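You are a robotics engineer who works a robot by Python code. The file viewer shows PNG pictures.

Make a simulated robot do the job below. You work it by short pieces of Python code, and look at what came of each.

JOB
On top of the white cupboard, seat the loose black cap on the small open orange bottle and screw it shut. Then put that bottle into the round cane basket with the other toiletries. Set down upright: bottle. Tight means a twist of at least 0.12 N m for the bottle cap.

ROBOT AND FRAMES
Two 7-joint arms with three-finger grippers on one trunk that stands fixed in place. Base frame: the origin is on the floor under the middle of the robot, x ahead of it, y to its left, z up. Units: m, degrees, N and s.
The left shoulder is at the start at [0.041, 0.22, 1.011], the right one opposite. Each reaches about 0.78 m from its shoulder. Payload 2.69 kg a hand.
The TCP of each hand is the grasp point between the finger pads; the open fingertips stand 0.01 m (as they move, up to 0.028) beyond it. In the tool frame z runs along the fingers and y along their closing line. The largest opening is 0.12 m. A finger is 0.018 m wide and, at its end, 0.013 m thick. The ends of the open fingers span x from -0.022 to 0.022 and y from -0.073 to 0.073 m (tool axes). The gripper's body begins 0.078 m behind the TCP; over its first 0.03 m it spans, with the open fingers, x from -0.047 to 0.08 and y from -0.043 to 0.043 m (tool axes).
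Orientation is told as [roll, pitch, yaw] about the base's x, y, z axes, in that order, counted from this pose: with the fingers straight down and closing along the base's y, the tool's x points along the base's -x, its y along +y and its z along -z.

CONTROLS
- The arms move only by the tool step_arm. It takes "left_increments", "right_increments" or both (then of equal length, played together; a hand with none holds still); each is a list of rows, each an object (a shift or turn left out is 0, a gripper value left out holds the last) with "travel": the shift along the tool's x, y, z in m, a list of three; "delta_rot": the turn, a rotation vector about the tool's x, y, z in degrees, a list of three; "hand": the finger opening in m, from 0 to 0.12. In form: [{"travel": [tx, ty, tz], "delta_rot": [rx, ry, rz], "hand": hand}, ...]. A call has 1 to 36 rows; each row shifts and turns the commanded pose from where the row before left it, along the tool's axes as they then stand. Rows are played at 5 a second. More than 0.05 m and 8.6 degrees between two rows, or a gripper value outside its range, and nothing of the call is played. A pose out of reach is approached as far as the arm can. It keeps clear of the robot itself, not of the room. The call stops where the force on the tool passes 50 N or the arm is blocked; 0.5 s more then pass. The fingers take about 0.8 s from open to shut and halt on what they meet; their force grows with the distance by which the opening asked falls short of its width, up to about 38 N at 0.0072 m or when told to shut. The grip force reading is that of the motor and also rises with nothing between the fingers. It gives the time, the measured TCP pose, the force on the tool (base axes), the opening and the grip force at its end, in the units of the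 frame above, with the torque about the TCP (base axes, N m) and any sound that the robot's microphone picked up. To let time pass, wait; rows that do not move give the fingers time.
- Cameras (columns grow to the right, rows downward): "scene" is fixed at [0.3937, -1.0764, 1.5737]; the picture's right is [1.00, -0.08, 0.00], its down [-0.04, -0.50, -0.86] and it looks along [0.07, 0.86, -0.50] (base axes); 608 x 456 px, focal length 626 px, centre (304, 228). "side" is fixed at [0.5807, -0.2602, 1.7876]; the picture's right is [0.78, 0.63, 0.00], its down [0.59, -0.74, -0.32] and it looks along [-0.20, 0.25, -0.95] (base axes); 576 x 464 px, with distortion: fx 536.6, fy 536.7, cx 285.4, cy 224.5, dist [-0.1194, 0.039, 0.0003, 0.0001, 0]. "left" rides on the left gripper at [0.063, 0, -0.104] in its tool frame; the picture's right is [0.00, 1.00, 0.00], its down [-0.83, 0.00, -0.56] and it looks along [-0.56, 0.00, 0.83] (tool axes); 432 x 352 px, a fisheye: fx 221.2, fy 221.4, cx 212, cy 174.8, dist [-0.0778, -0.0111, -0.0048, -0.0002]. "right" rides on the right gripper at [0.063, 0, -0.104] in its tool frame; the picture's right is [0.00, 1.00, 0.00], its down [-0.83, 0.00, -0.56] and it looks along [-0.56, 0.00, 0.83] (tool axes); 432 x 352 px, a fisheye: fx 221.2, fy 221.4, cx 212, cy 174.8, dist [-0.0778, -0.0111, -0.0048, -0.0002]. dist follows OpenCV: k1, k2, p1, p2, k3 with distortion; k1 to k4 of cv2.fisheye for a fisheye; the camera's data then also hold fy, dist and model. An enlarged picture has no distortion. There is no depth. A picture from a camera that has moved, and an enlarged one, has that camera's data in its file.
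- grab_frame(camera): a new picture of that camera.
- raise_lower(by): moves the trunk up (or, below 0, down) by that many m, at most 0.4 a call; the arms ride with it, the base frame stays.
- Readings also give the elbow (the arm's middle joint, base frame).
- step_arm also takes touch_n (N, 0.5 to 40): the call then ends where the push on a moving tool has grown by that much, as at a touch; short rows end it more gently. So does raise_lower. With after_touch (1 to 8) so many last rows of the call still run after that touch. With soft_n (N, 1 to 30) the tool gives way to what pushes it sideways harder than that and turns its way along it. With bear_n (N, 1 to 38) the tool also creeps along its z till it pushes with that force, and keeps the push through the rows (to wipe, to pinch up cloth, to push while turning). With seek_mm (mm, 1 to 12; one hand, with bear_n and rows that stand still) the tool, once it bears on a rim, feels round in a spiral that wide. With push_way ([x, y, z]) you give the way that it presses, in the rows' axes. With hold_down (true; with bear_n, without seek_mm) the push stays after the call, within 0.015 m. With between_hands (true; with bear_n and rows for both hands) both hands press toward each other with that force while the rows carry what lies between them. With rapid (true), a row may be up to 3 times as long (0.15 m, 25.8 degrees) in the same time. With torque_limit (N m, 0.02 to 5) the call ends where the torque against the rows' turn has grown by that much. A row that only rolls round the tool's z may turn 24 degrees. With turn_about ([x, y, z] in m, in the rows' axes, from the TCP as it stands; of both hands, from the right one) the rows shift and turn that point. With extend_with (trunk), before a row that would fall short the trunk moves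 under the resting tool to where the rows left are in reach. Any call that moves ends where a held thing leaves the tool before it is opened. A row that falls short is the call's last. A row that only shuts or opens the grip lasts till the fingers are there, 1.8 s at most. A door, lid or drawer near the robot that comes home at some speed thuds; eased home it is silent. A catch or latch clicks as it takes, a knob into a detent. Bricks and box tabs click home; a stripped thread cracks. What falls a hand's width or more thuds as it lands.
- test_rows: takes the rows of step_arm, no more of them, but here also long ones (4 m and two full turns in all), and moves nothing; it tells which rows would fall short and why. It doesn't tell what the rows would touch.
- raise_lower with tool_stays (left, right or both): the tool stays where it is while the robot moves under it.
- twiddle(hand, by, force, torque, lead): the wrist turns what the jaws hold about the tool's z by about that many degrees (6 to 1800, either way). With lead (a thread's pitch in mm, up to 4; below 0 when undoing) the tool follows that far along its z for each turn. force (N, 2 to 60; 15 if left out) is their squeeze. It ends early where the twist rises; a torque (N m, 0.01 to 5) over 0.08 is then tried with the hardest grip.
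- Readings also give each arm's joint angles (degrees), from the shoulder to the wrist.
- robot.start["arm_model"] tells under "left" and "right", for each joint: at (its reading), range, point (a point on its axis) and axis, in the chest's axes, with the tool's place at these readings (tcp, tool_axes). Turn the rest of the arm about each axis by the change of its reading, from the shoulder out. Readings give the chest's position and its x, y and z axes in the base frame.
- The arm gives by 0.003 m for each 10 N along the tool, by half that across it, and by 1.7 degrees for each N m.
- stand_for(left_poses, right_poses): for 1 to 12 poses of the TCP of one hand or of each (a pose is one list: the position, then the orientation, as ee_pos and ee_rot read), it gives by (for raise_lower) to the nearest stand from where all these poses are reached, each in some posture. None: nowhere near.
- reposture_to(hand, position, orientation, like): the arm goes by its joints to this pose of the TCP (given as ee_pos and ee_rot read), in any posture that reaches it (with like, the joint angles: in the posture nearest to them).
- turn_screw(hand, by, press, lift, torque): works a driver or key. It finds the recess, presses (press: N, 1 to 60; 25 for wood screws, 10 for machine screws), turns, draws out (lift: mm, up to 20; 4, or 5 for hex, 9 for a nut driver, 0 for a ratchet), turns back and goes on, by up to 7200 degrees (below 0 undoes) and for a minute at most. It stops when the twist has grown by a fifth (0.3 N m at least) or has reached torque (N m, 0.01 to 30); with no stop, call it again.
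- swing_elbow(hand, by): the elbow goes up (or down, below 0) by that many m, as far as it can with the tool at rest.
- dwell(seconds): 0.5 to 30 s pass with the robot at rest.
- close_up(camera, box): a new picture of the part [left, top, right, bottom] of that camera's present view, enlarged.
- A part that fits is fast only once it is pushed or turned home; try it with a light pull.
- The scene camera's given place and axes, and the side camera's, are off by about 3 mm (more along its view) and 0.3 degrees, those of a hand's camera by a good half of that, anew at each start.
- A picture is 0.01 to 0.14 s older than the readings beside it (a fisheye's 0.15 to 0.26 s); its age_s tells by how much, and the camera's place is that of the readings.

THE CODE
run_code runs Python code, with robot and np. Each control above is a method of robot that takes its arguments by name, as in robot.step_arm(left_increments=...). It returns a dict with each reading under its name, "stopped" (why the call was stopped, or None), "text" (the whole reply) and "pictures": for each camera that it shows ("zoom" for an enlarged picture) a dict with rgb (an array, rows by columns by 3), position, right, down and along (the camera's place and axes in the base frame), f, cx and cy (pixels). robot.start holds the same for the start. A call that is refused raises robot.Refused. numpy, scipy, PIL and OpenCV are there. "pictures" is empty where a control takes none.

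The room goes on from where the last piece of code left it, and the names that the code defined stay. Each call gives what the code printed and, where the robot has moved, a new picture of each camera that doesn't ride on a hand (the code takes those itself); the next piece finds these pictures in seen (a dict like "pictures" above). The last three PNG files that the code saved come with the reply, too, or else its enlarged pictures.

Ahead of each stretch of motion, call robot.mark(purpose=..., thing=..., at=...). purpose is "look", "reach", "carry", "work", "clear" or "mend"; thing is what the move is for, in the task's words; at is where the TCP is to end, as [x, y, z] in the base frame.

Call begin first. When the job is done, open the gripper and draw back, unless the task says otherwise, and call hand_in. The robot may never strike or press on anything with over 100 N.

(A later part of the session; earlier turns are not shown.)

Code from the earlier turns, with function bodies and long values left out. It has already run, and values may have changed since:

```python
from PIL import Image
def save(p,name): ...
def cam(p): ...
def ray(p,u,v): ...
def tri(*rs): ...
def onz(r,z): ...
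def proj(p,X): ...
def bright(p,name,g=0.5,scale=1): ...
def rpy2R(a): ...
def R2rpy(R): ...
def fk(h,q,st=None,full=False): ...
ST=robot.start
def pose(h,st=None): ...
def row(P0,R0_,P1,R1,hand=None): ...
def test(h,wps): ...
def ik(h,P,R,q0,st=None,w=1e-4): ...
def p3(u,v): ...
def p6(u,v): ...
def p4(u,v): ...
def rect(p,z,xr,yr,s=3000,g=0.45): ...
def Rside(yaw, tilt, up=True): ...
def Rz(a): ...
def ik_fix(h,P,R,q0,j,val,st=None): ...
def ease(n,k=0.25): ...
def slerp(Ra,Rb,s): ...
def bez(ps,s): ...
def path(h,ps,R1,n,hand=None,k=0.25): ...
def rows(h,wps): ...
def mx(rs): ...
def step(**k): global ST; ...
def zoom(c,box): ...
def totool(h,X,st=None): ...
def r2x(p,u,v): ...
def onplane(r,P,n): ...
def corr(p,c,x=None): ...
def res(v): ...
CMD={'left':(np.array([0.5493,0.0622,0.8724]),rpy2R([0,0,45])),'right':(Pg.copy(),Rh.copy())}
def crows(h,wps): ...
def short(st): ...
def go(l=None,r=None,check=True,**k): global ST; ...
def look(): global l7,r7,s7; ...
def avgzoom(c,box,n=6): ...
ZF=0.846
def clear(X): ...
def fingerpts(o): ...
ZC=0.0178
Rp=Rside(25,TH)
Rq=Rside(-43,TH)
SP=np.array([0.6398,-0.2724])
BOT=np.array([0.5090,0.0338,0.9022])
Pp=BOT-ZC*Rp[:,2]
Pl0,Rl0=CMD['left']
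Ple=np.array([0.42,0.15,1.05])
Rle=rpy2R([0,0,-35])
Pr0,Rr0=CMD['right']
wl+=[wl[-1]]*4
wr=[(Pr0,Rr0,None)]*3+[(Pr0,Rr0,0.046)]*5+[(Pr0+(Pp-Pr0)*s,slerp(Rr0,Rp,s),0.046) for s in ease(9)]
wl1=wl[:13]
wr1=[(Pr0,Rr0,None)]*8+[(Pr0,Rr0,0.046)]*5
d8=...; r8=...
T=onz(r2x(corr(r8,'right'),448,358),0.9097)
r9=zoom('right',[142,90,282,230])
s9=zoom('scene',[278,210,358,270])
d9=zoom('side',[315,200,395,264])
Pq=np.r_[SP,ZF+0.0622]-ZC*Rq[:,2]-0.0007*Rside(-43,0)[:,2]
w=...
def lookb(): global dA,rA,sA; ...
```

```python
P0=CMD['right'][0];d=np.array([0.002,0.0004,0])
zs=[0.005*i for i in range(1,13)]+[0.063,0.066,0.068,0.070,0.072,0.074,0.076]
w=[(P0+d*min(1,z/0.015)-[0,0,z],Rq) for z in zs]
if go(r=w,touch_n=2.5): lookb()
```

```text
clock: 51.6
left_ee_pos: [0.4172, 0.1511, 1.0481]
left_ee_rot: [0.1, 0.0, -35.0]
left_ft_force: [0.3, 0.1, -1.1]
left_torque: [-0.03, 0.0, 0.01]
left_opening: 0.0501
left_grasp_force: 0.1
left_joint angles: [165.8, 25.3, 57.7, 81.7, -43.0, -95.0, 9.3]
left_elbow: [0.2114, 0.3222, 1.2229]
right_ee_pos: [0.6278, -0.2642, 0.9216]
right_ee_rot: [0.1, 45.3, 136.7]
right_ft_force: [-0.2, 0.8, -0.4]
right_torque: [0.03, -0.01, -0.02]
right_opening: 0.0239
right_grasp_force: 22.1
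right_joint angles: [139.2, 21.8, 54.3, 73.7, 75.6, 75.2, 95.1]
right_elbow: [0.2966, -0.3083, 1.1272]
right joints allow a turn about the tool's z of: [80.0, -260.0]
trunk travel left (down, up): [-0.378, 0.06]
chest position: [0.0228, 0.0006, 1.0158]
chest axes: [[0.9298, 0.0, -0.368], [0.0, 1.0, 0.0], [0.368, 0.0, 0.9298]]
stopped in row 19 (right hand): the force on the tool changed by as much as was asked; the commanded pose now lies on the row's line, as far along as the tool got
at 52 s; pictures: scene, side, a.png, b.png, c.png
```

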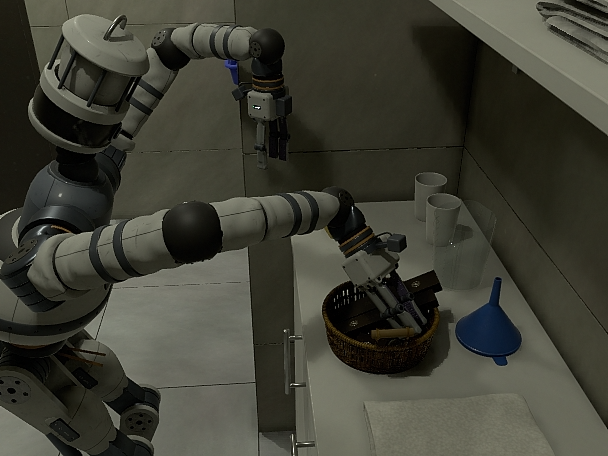

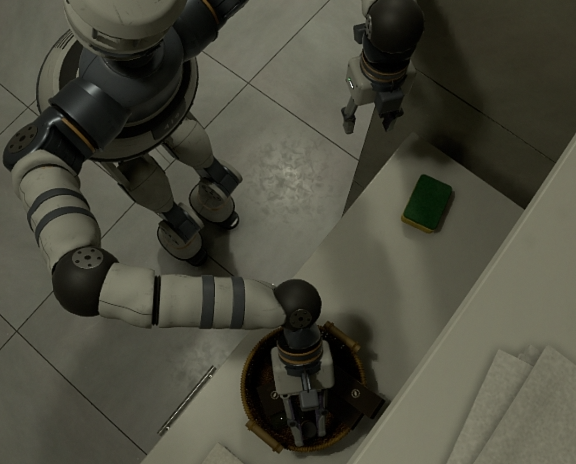

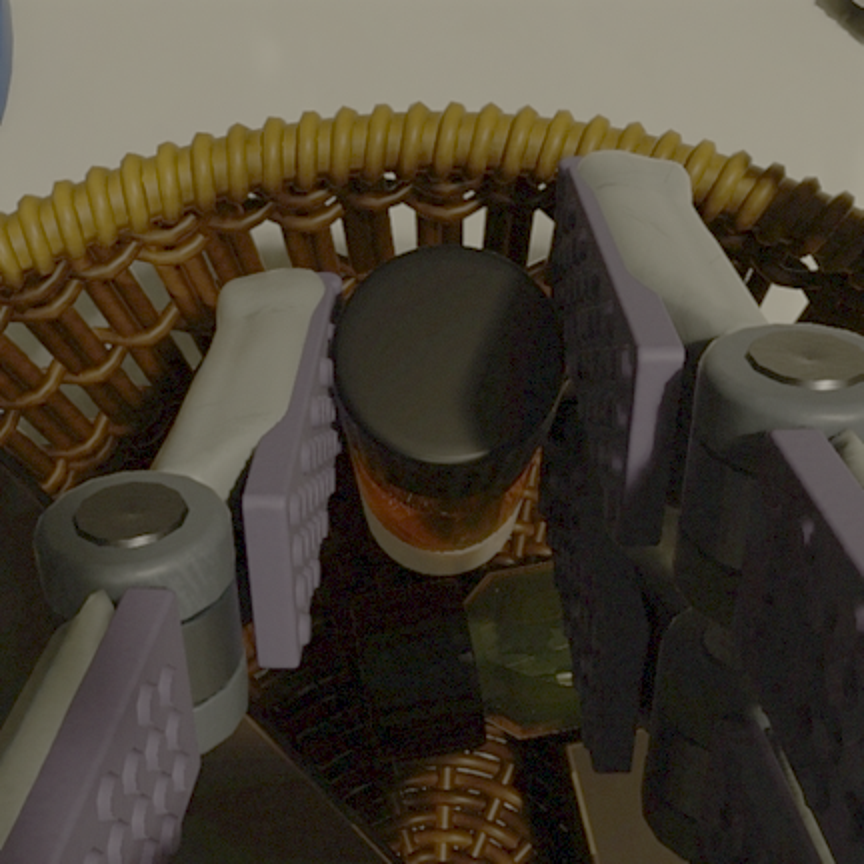

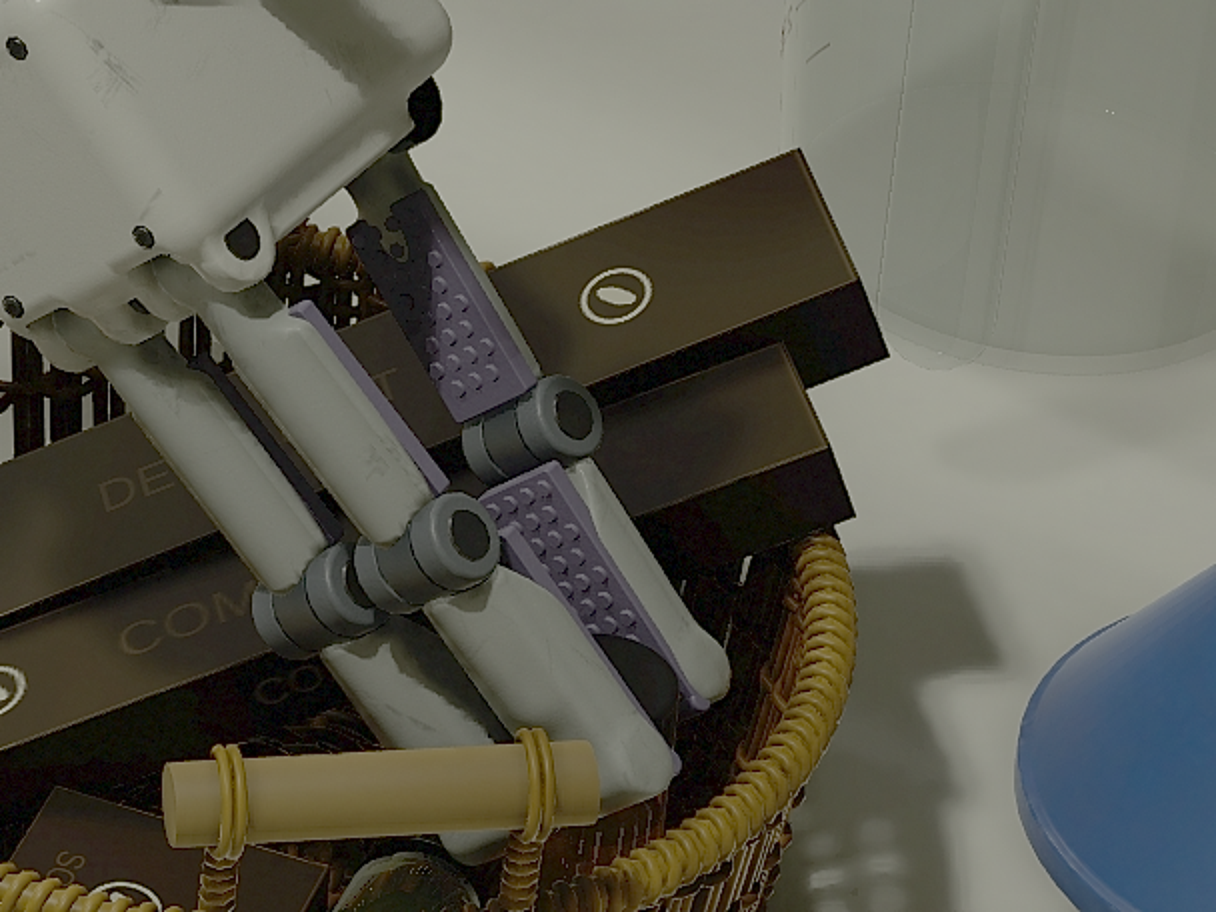

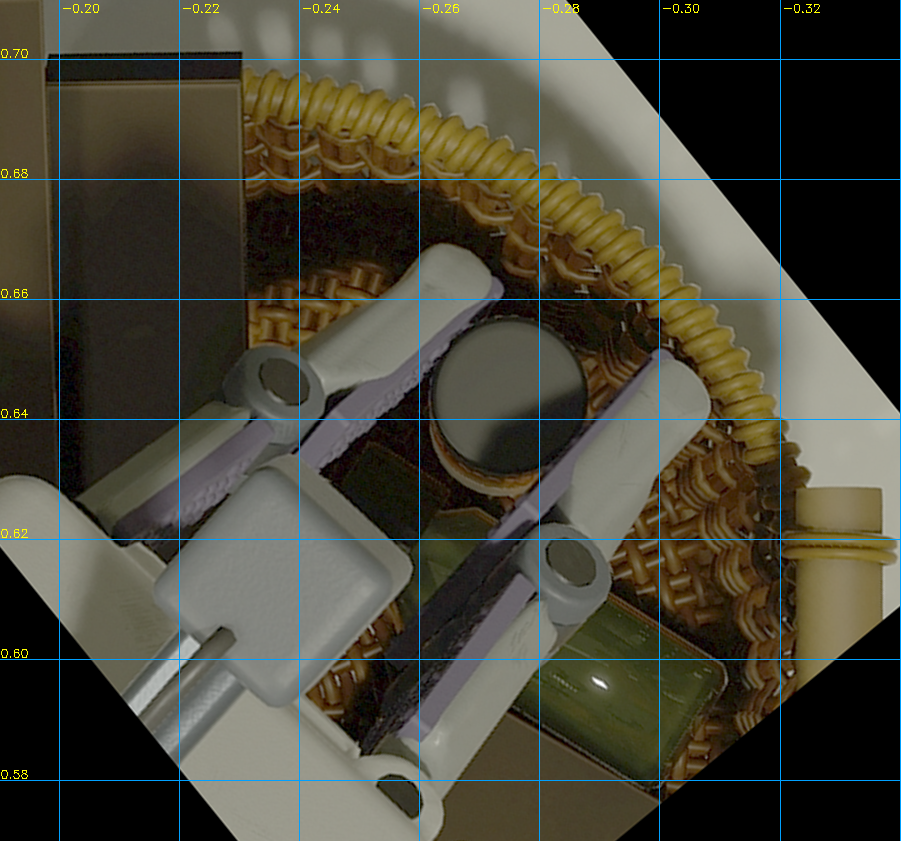

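```python
P0,R0c=CMD['right']
Pe=P0+np.array([-0.09,0.02,0.13])
robot.mark(purpose='clear',thing='orange bottle',at=[float(x) for x in Pe])
P1=P0-[0,0,0.0004]
go(r=[(P1,R0c),(P1,R0c,0.032)],check=False)
lookb()
```

```text
clock: 52.5
left_ee_pos: [0.4173, 0.151, 1.0482]
left_ee_rot: [0.1, 0.0, -35.0]
left_ft_force: [-0.4, 0.0, -0.3]
left_torque: [0.02, -0.01, 0.01]
left_opening: 0.0501
left_grasp_force: 0.0
left_joint angles: [165.8, 25.3, 57.7, 81.7, -43.0, -95.0, 9.3]
left_elbow: [0.2114, 0.3222, 1.2229]
right_ee_pos: [0.6279, -0.2643, 0.9216]
right_ee_rot: [0.1, 45.2, 136.7]
right_ft_force: [-0.5, 0.4, 0.2]
right_torque: [-0.02, 0.04, 0.03]
right_opening: 0.0325
right_grasp_force: 0.1
right_joint angles: [139.2, 21.9, 54.3, 73.7, 75.6, 75.2, 95.1]
right_elbow: [0.2966, -0.3083, 1.1272]
right joints allow a turn about the tool's z of: [80.0, -260.0]
trunk travel left (down, up): [-0.378, 0.06]
chest position: [0.0228, 0.0006, 1.0159]
chest axes: [[0.9298, 0.0, -0.3679], [0.0, 1.0, 0.0], [0.3679, 0.0, 0.9298]]
at 53 s; pictures: scene, side, a.png, b.png, c.png
```

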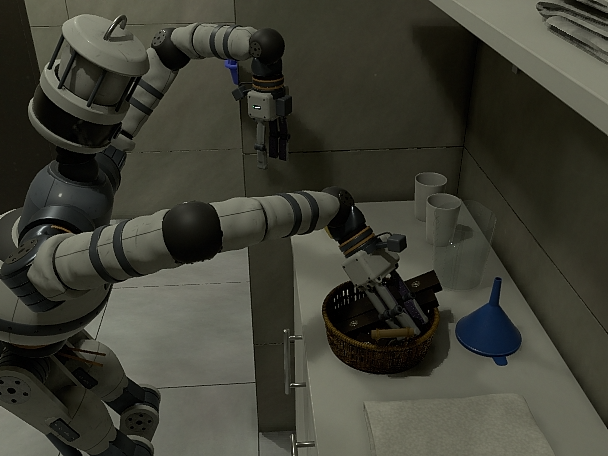

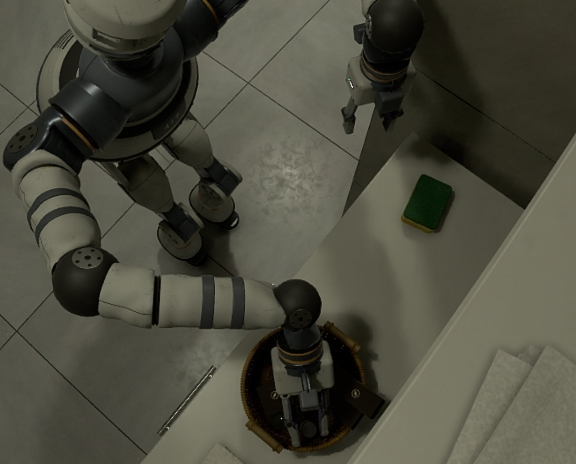

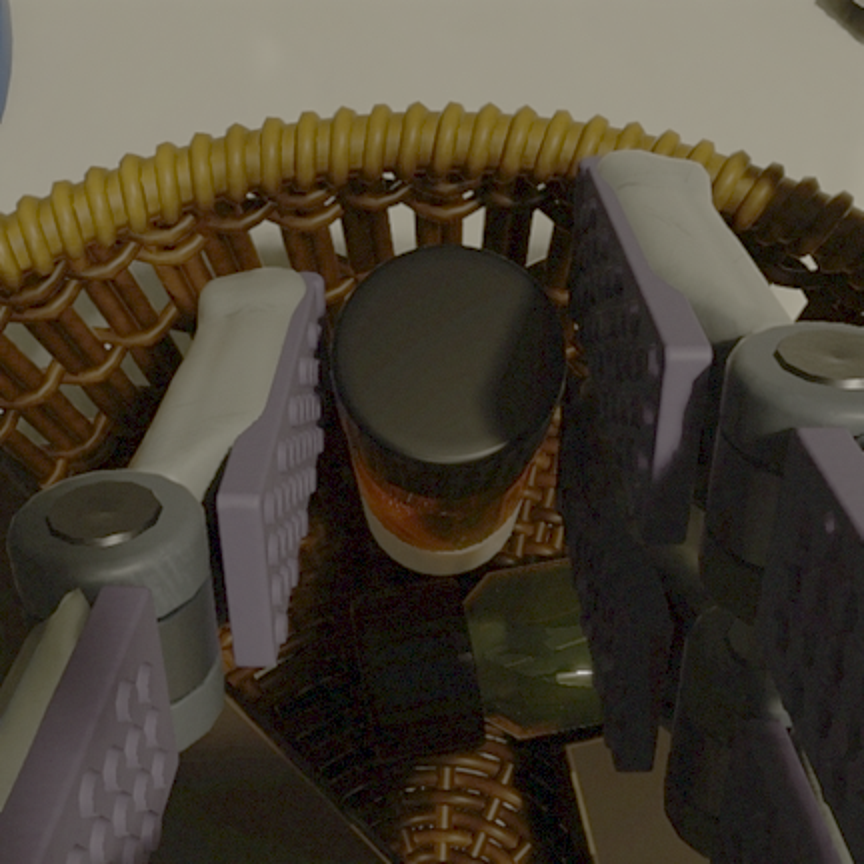

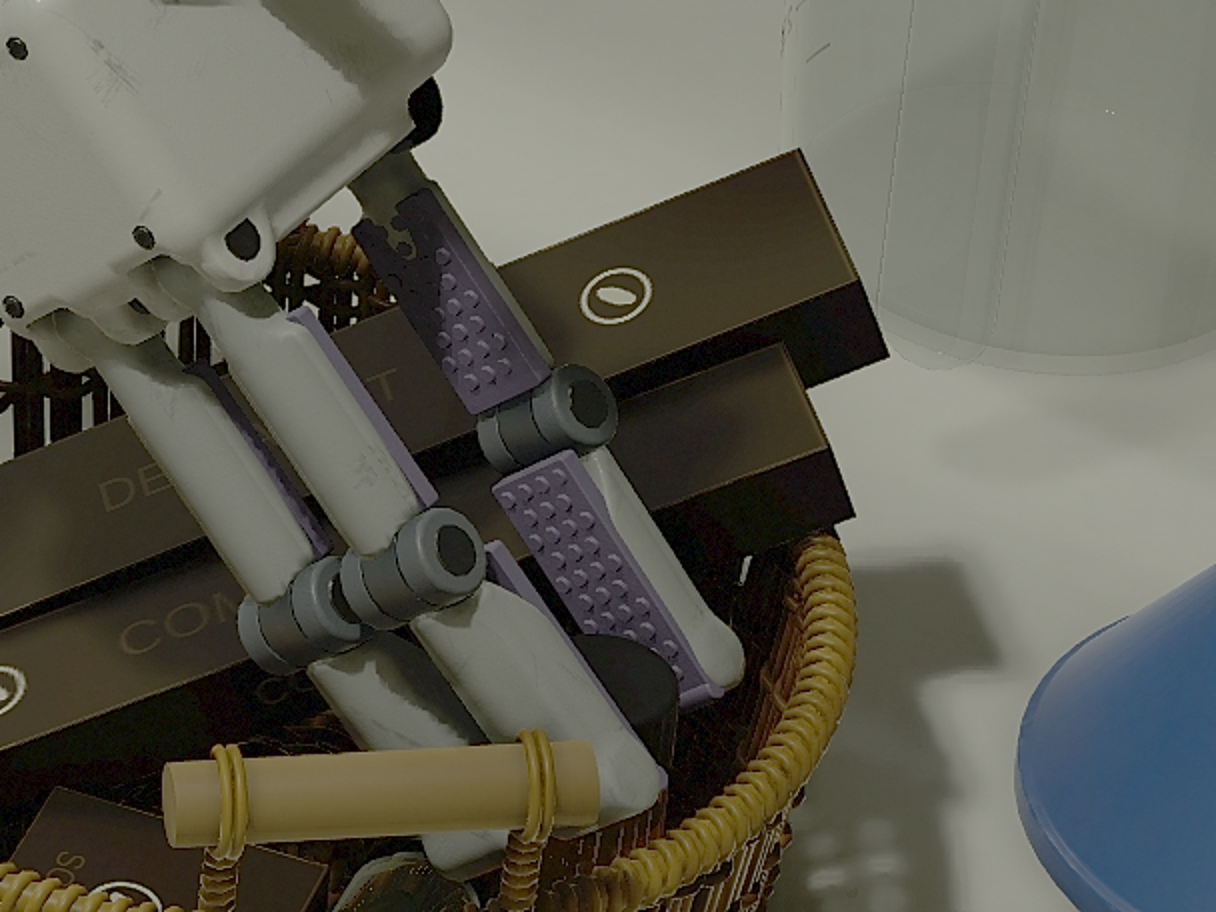

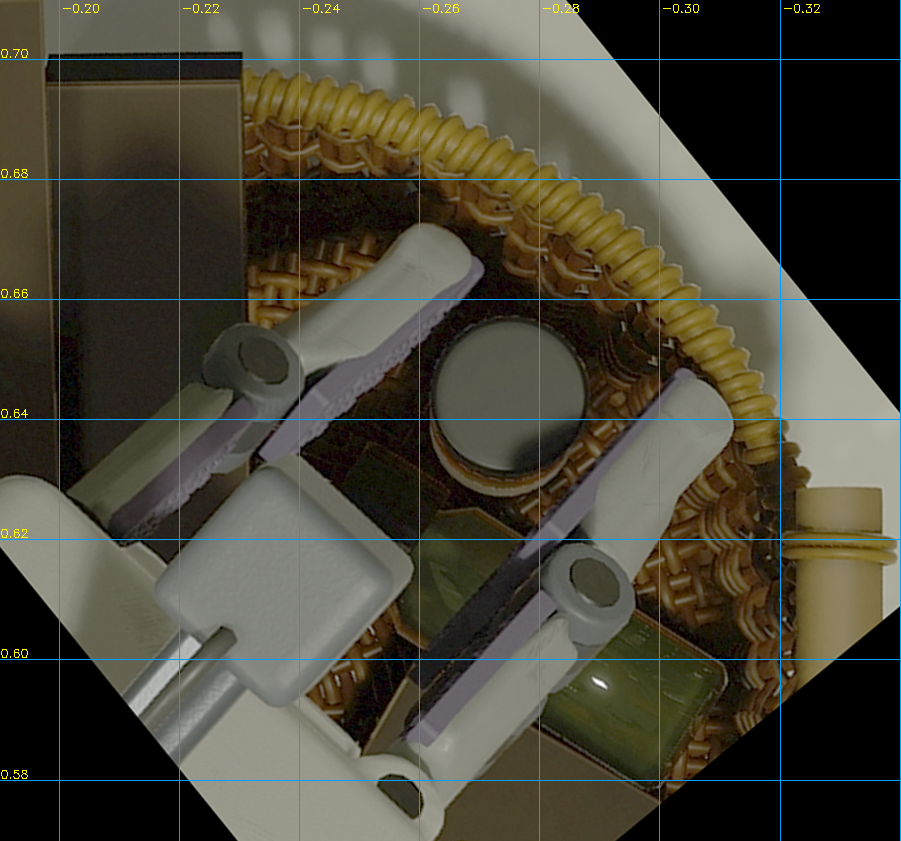

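```python
P1,R1=CMD['right'];fw=Rside(-43.3,0)[:,2]
Pe=P1+np.array([-0.10,0.02,0.14])
robot.mark(purpose='clear',thing='orange bottle',at=[float(x) for x in Pe])
w=[]
for s in ease(11):
    p=bez([P1,P1+[0,0,0.04]-0.006*fw,P1+[0,0,0.08]-0.015*fw,P1+[0,0,0.11]-0.03*fw,Pe],s)
    w.append((p,R1,0.12 if p[2]-P1[2]>0.085 else None))
print(mx(crows('right',w)))
if go(r=w):
    lookb()
    bright(avgzoom('side',[225,305,405,464],4),'c.png',0.45,1.8)
```

```text
(np.float64(0.025753852968836703), np.float64(0.0))
clock: 55.2
left_ee_pos: [0.4173, 0.151, 1.0482]
left_ee_rot: [0.0, 0.0, -35.0]
left_ft_force: [-0.5, -0.3, 0.6]
left_torque: [-0.01, -0.03, 0.03]
left_opening: 0.0501
left_grasp_force: 0.1
left_joint angles: [165.8, 25.3, 57.7, 81.7, -43.0, -95.0, 9.3]
left_elbow: [0.2114, 0.3222, 1.2229]
right_ee_pos: [0.5295, -0.2472, 1.0616]
right_ee_rot: [-0.3, 45.4, 136.6]
right_ft_force: [-0.4, -0.4, -0.4]
right_torque: [-0.01, 0.0, 0.0]
right_opening: 0.1196
right_grasp_force: 0.2
right_joint angles: [160.2, 27.9, 60.7, 90.7, 86.3, 91.8, 94.0]
right_elbow: [0.2291, -0.3349, 1.2037]
right joints allow a turn about the tool's z of: [80.0, -260.0]
trunk travel left (down, up): [-0.378, 0.06]
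chest position: [0.0228, 0.0006, 1.0159]
chest axes: [[0.9298, 0.0, -0.368], [0.0, 1.0, 0.0], [0.368, 0.0, 0.9298]]
at 55 s; pictures: scene, side, a.png, b.png, c.png
```

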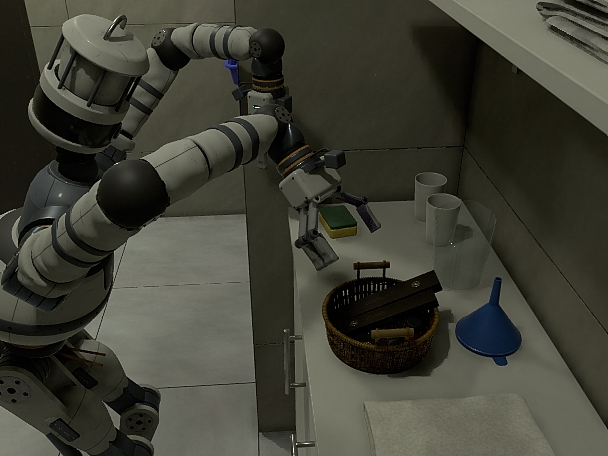

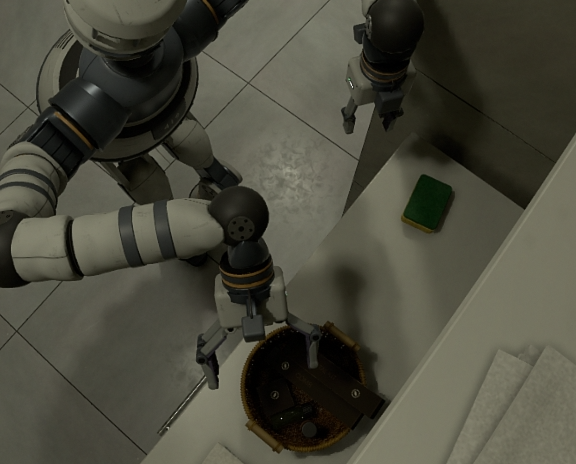

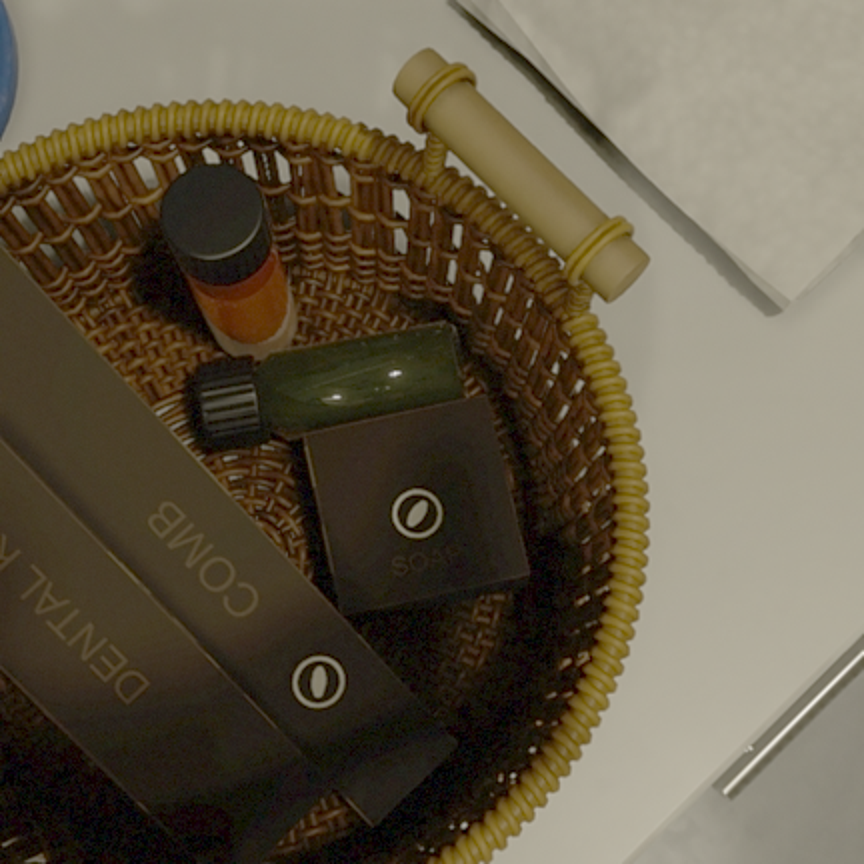

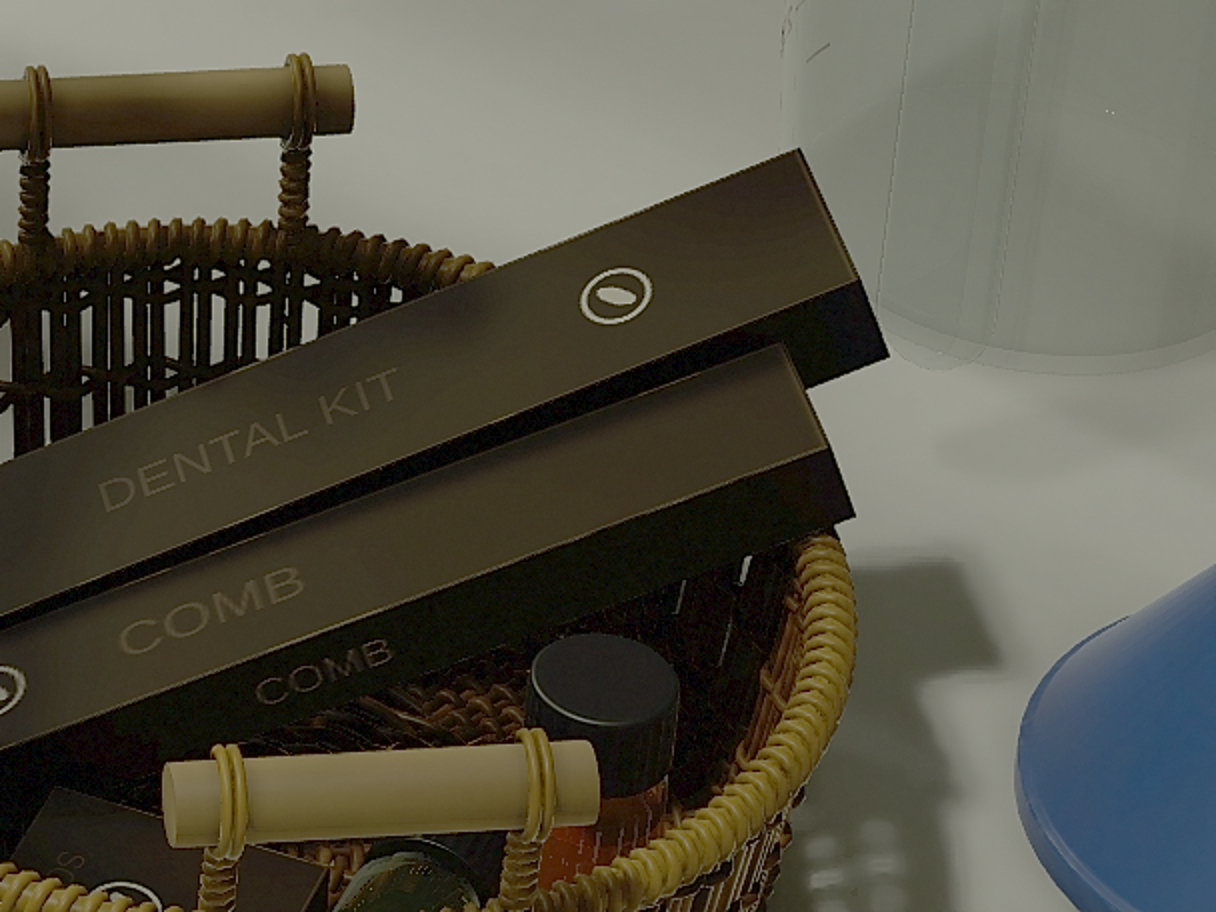

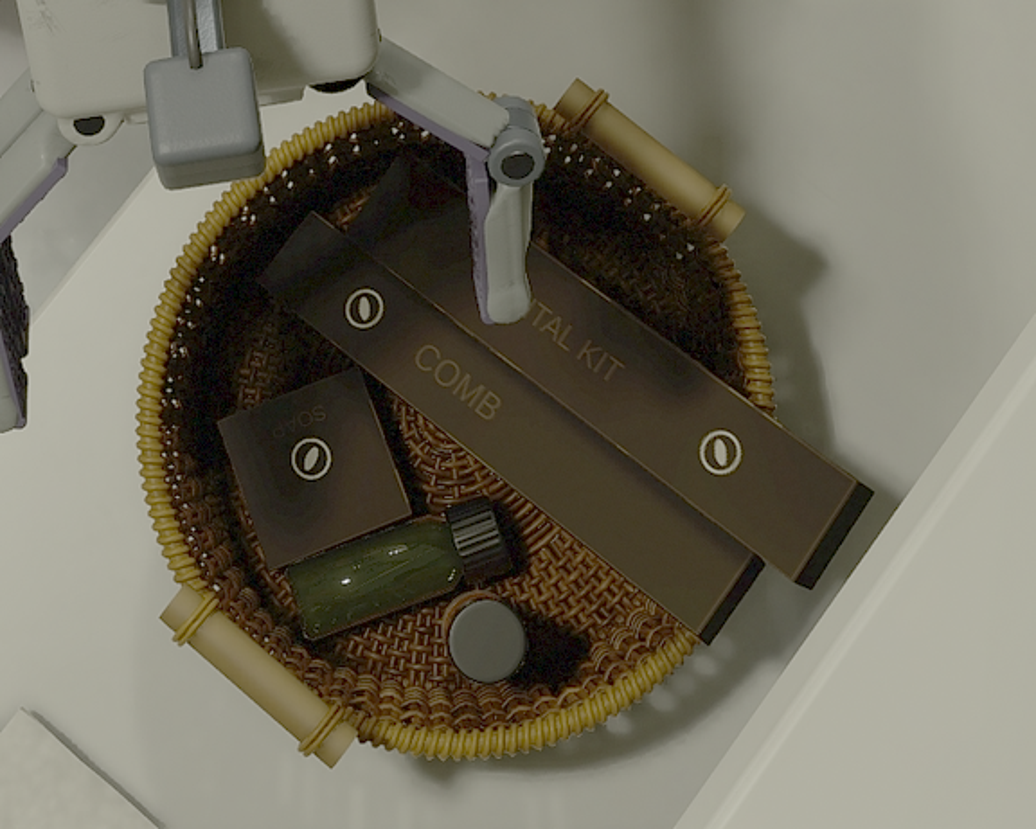

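Request:
hand_in()

```text
Handed in.
```

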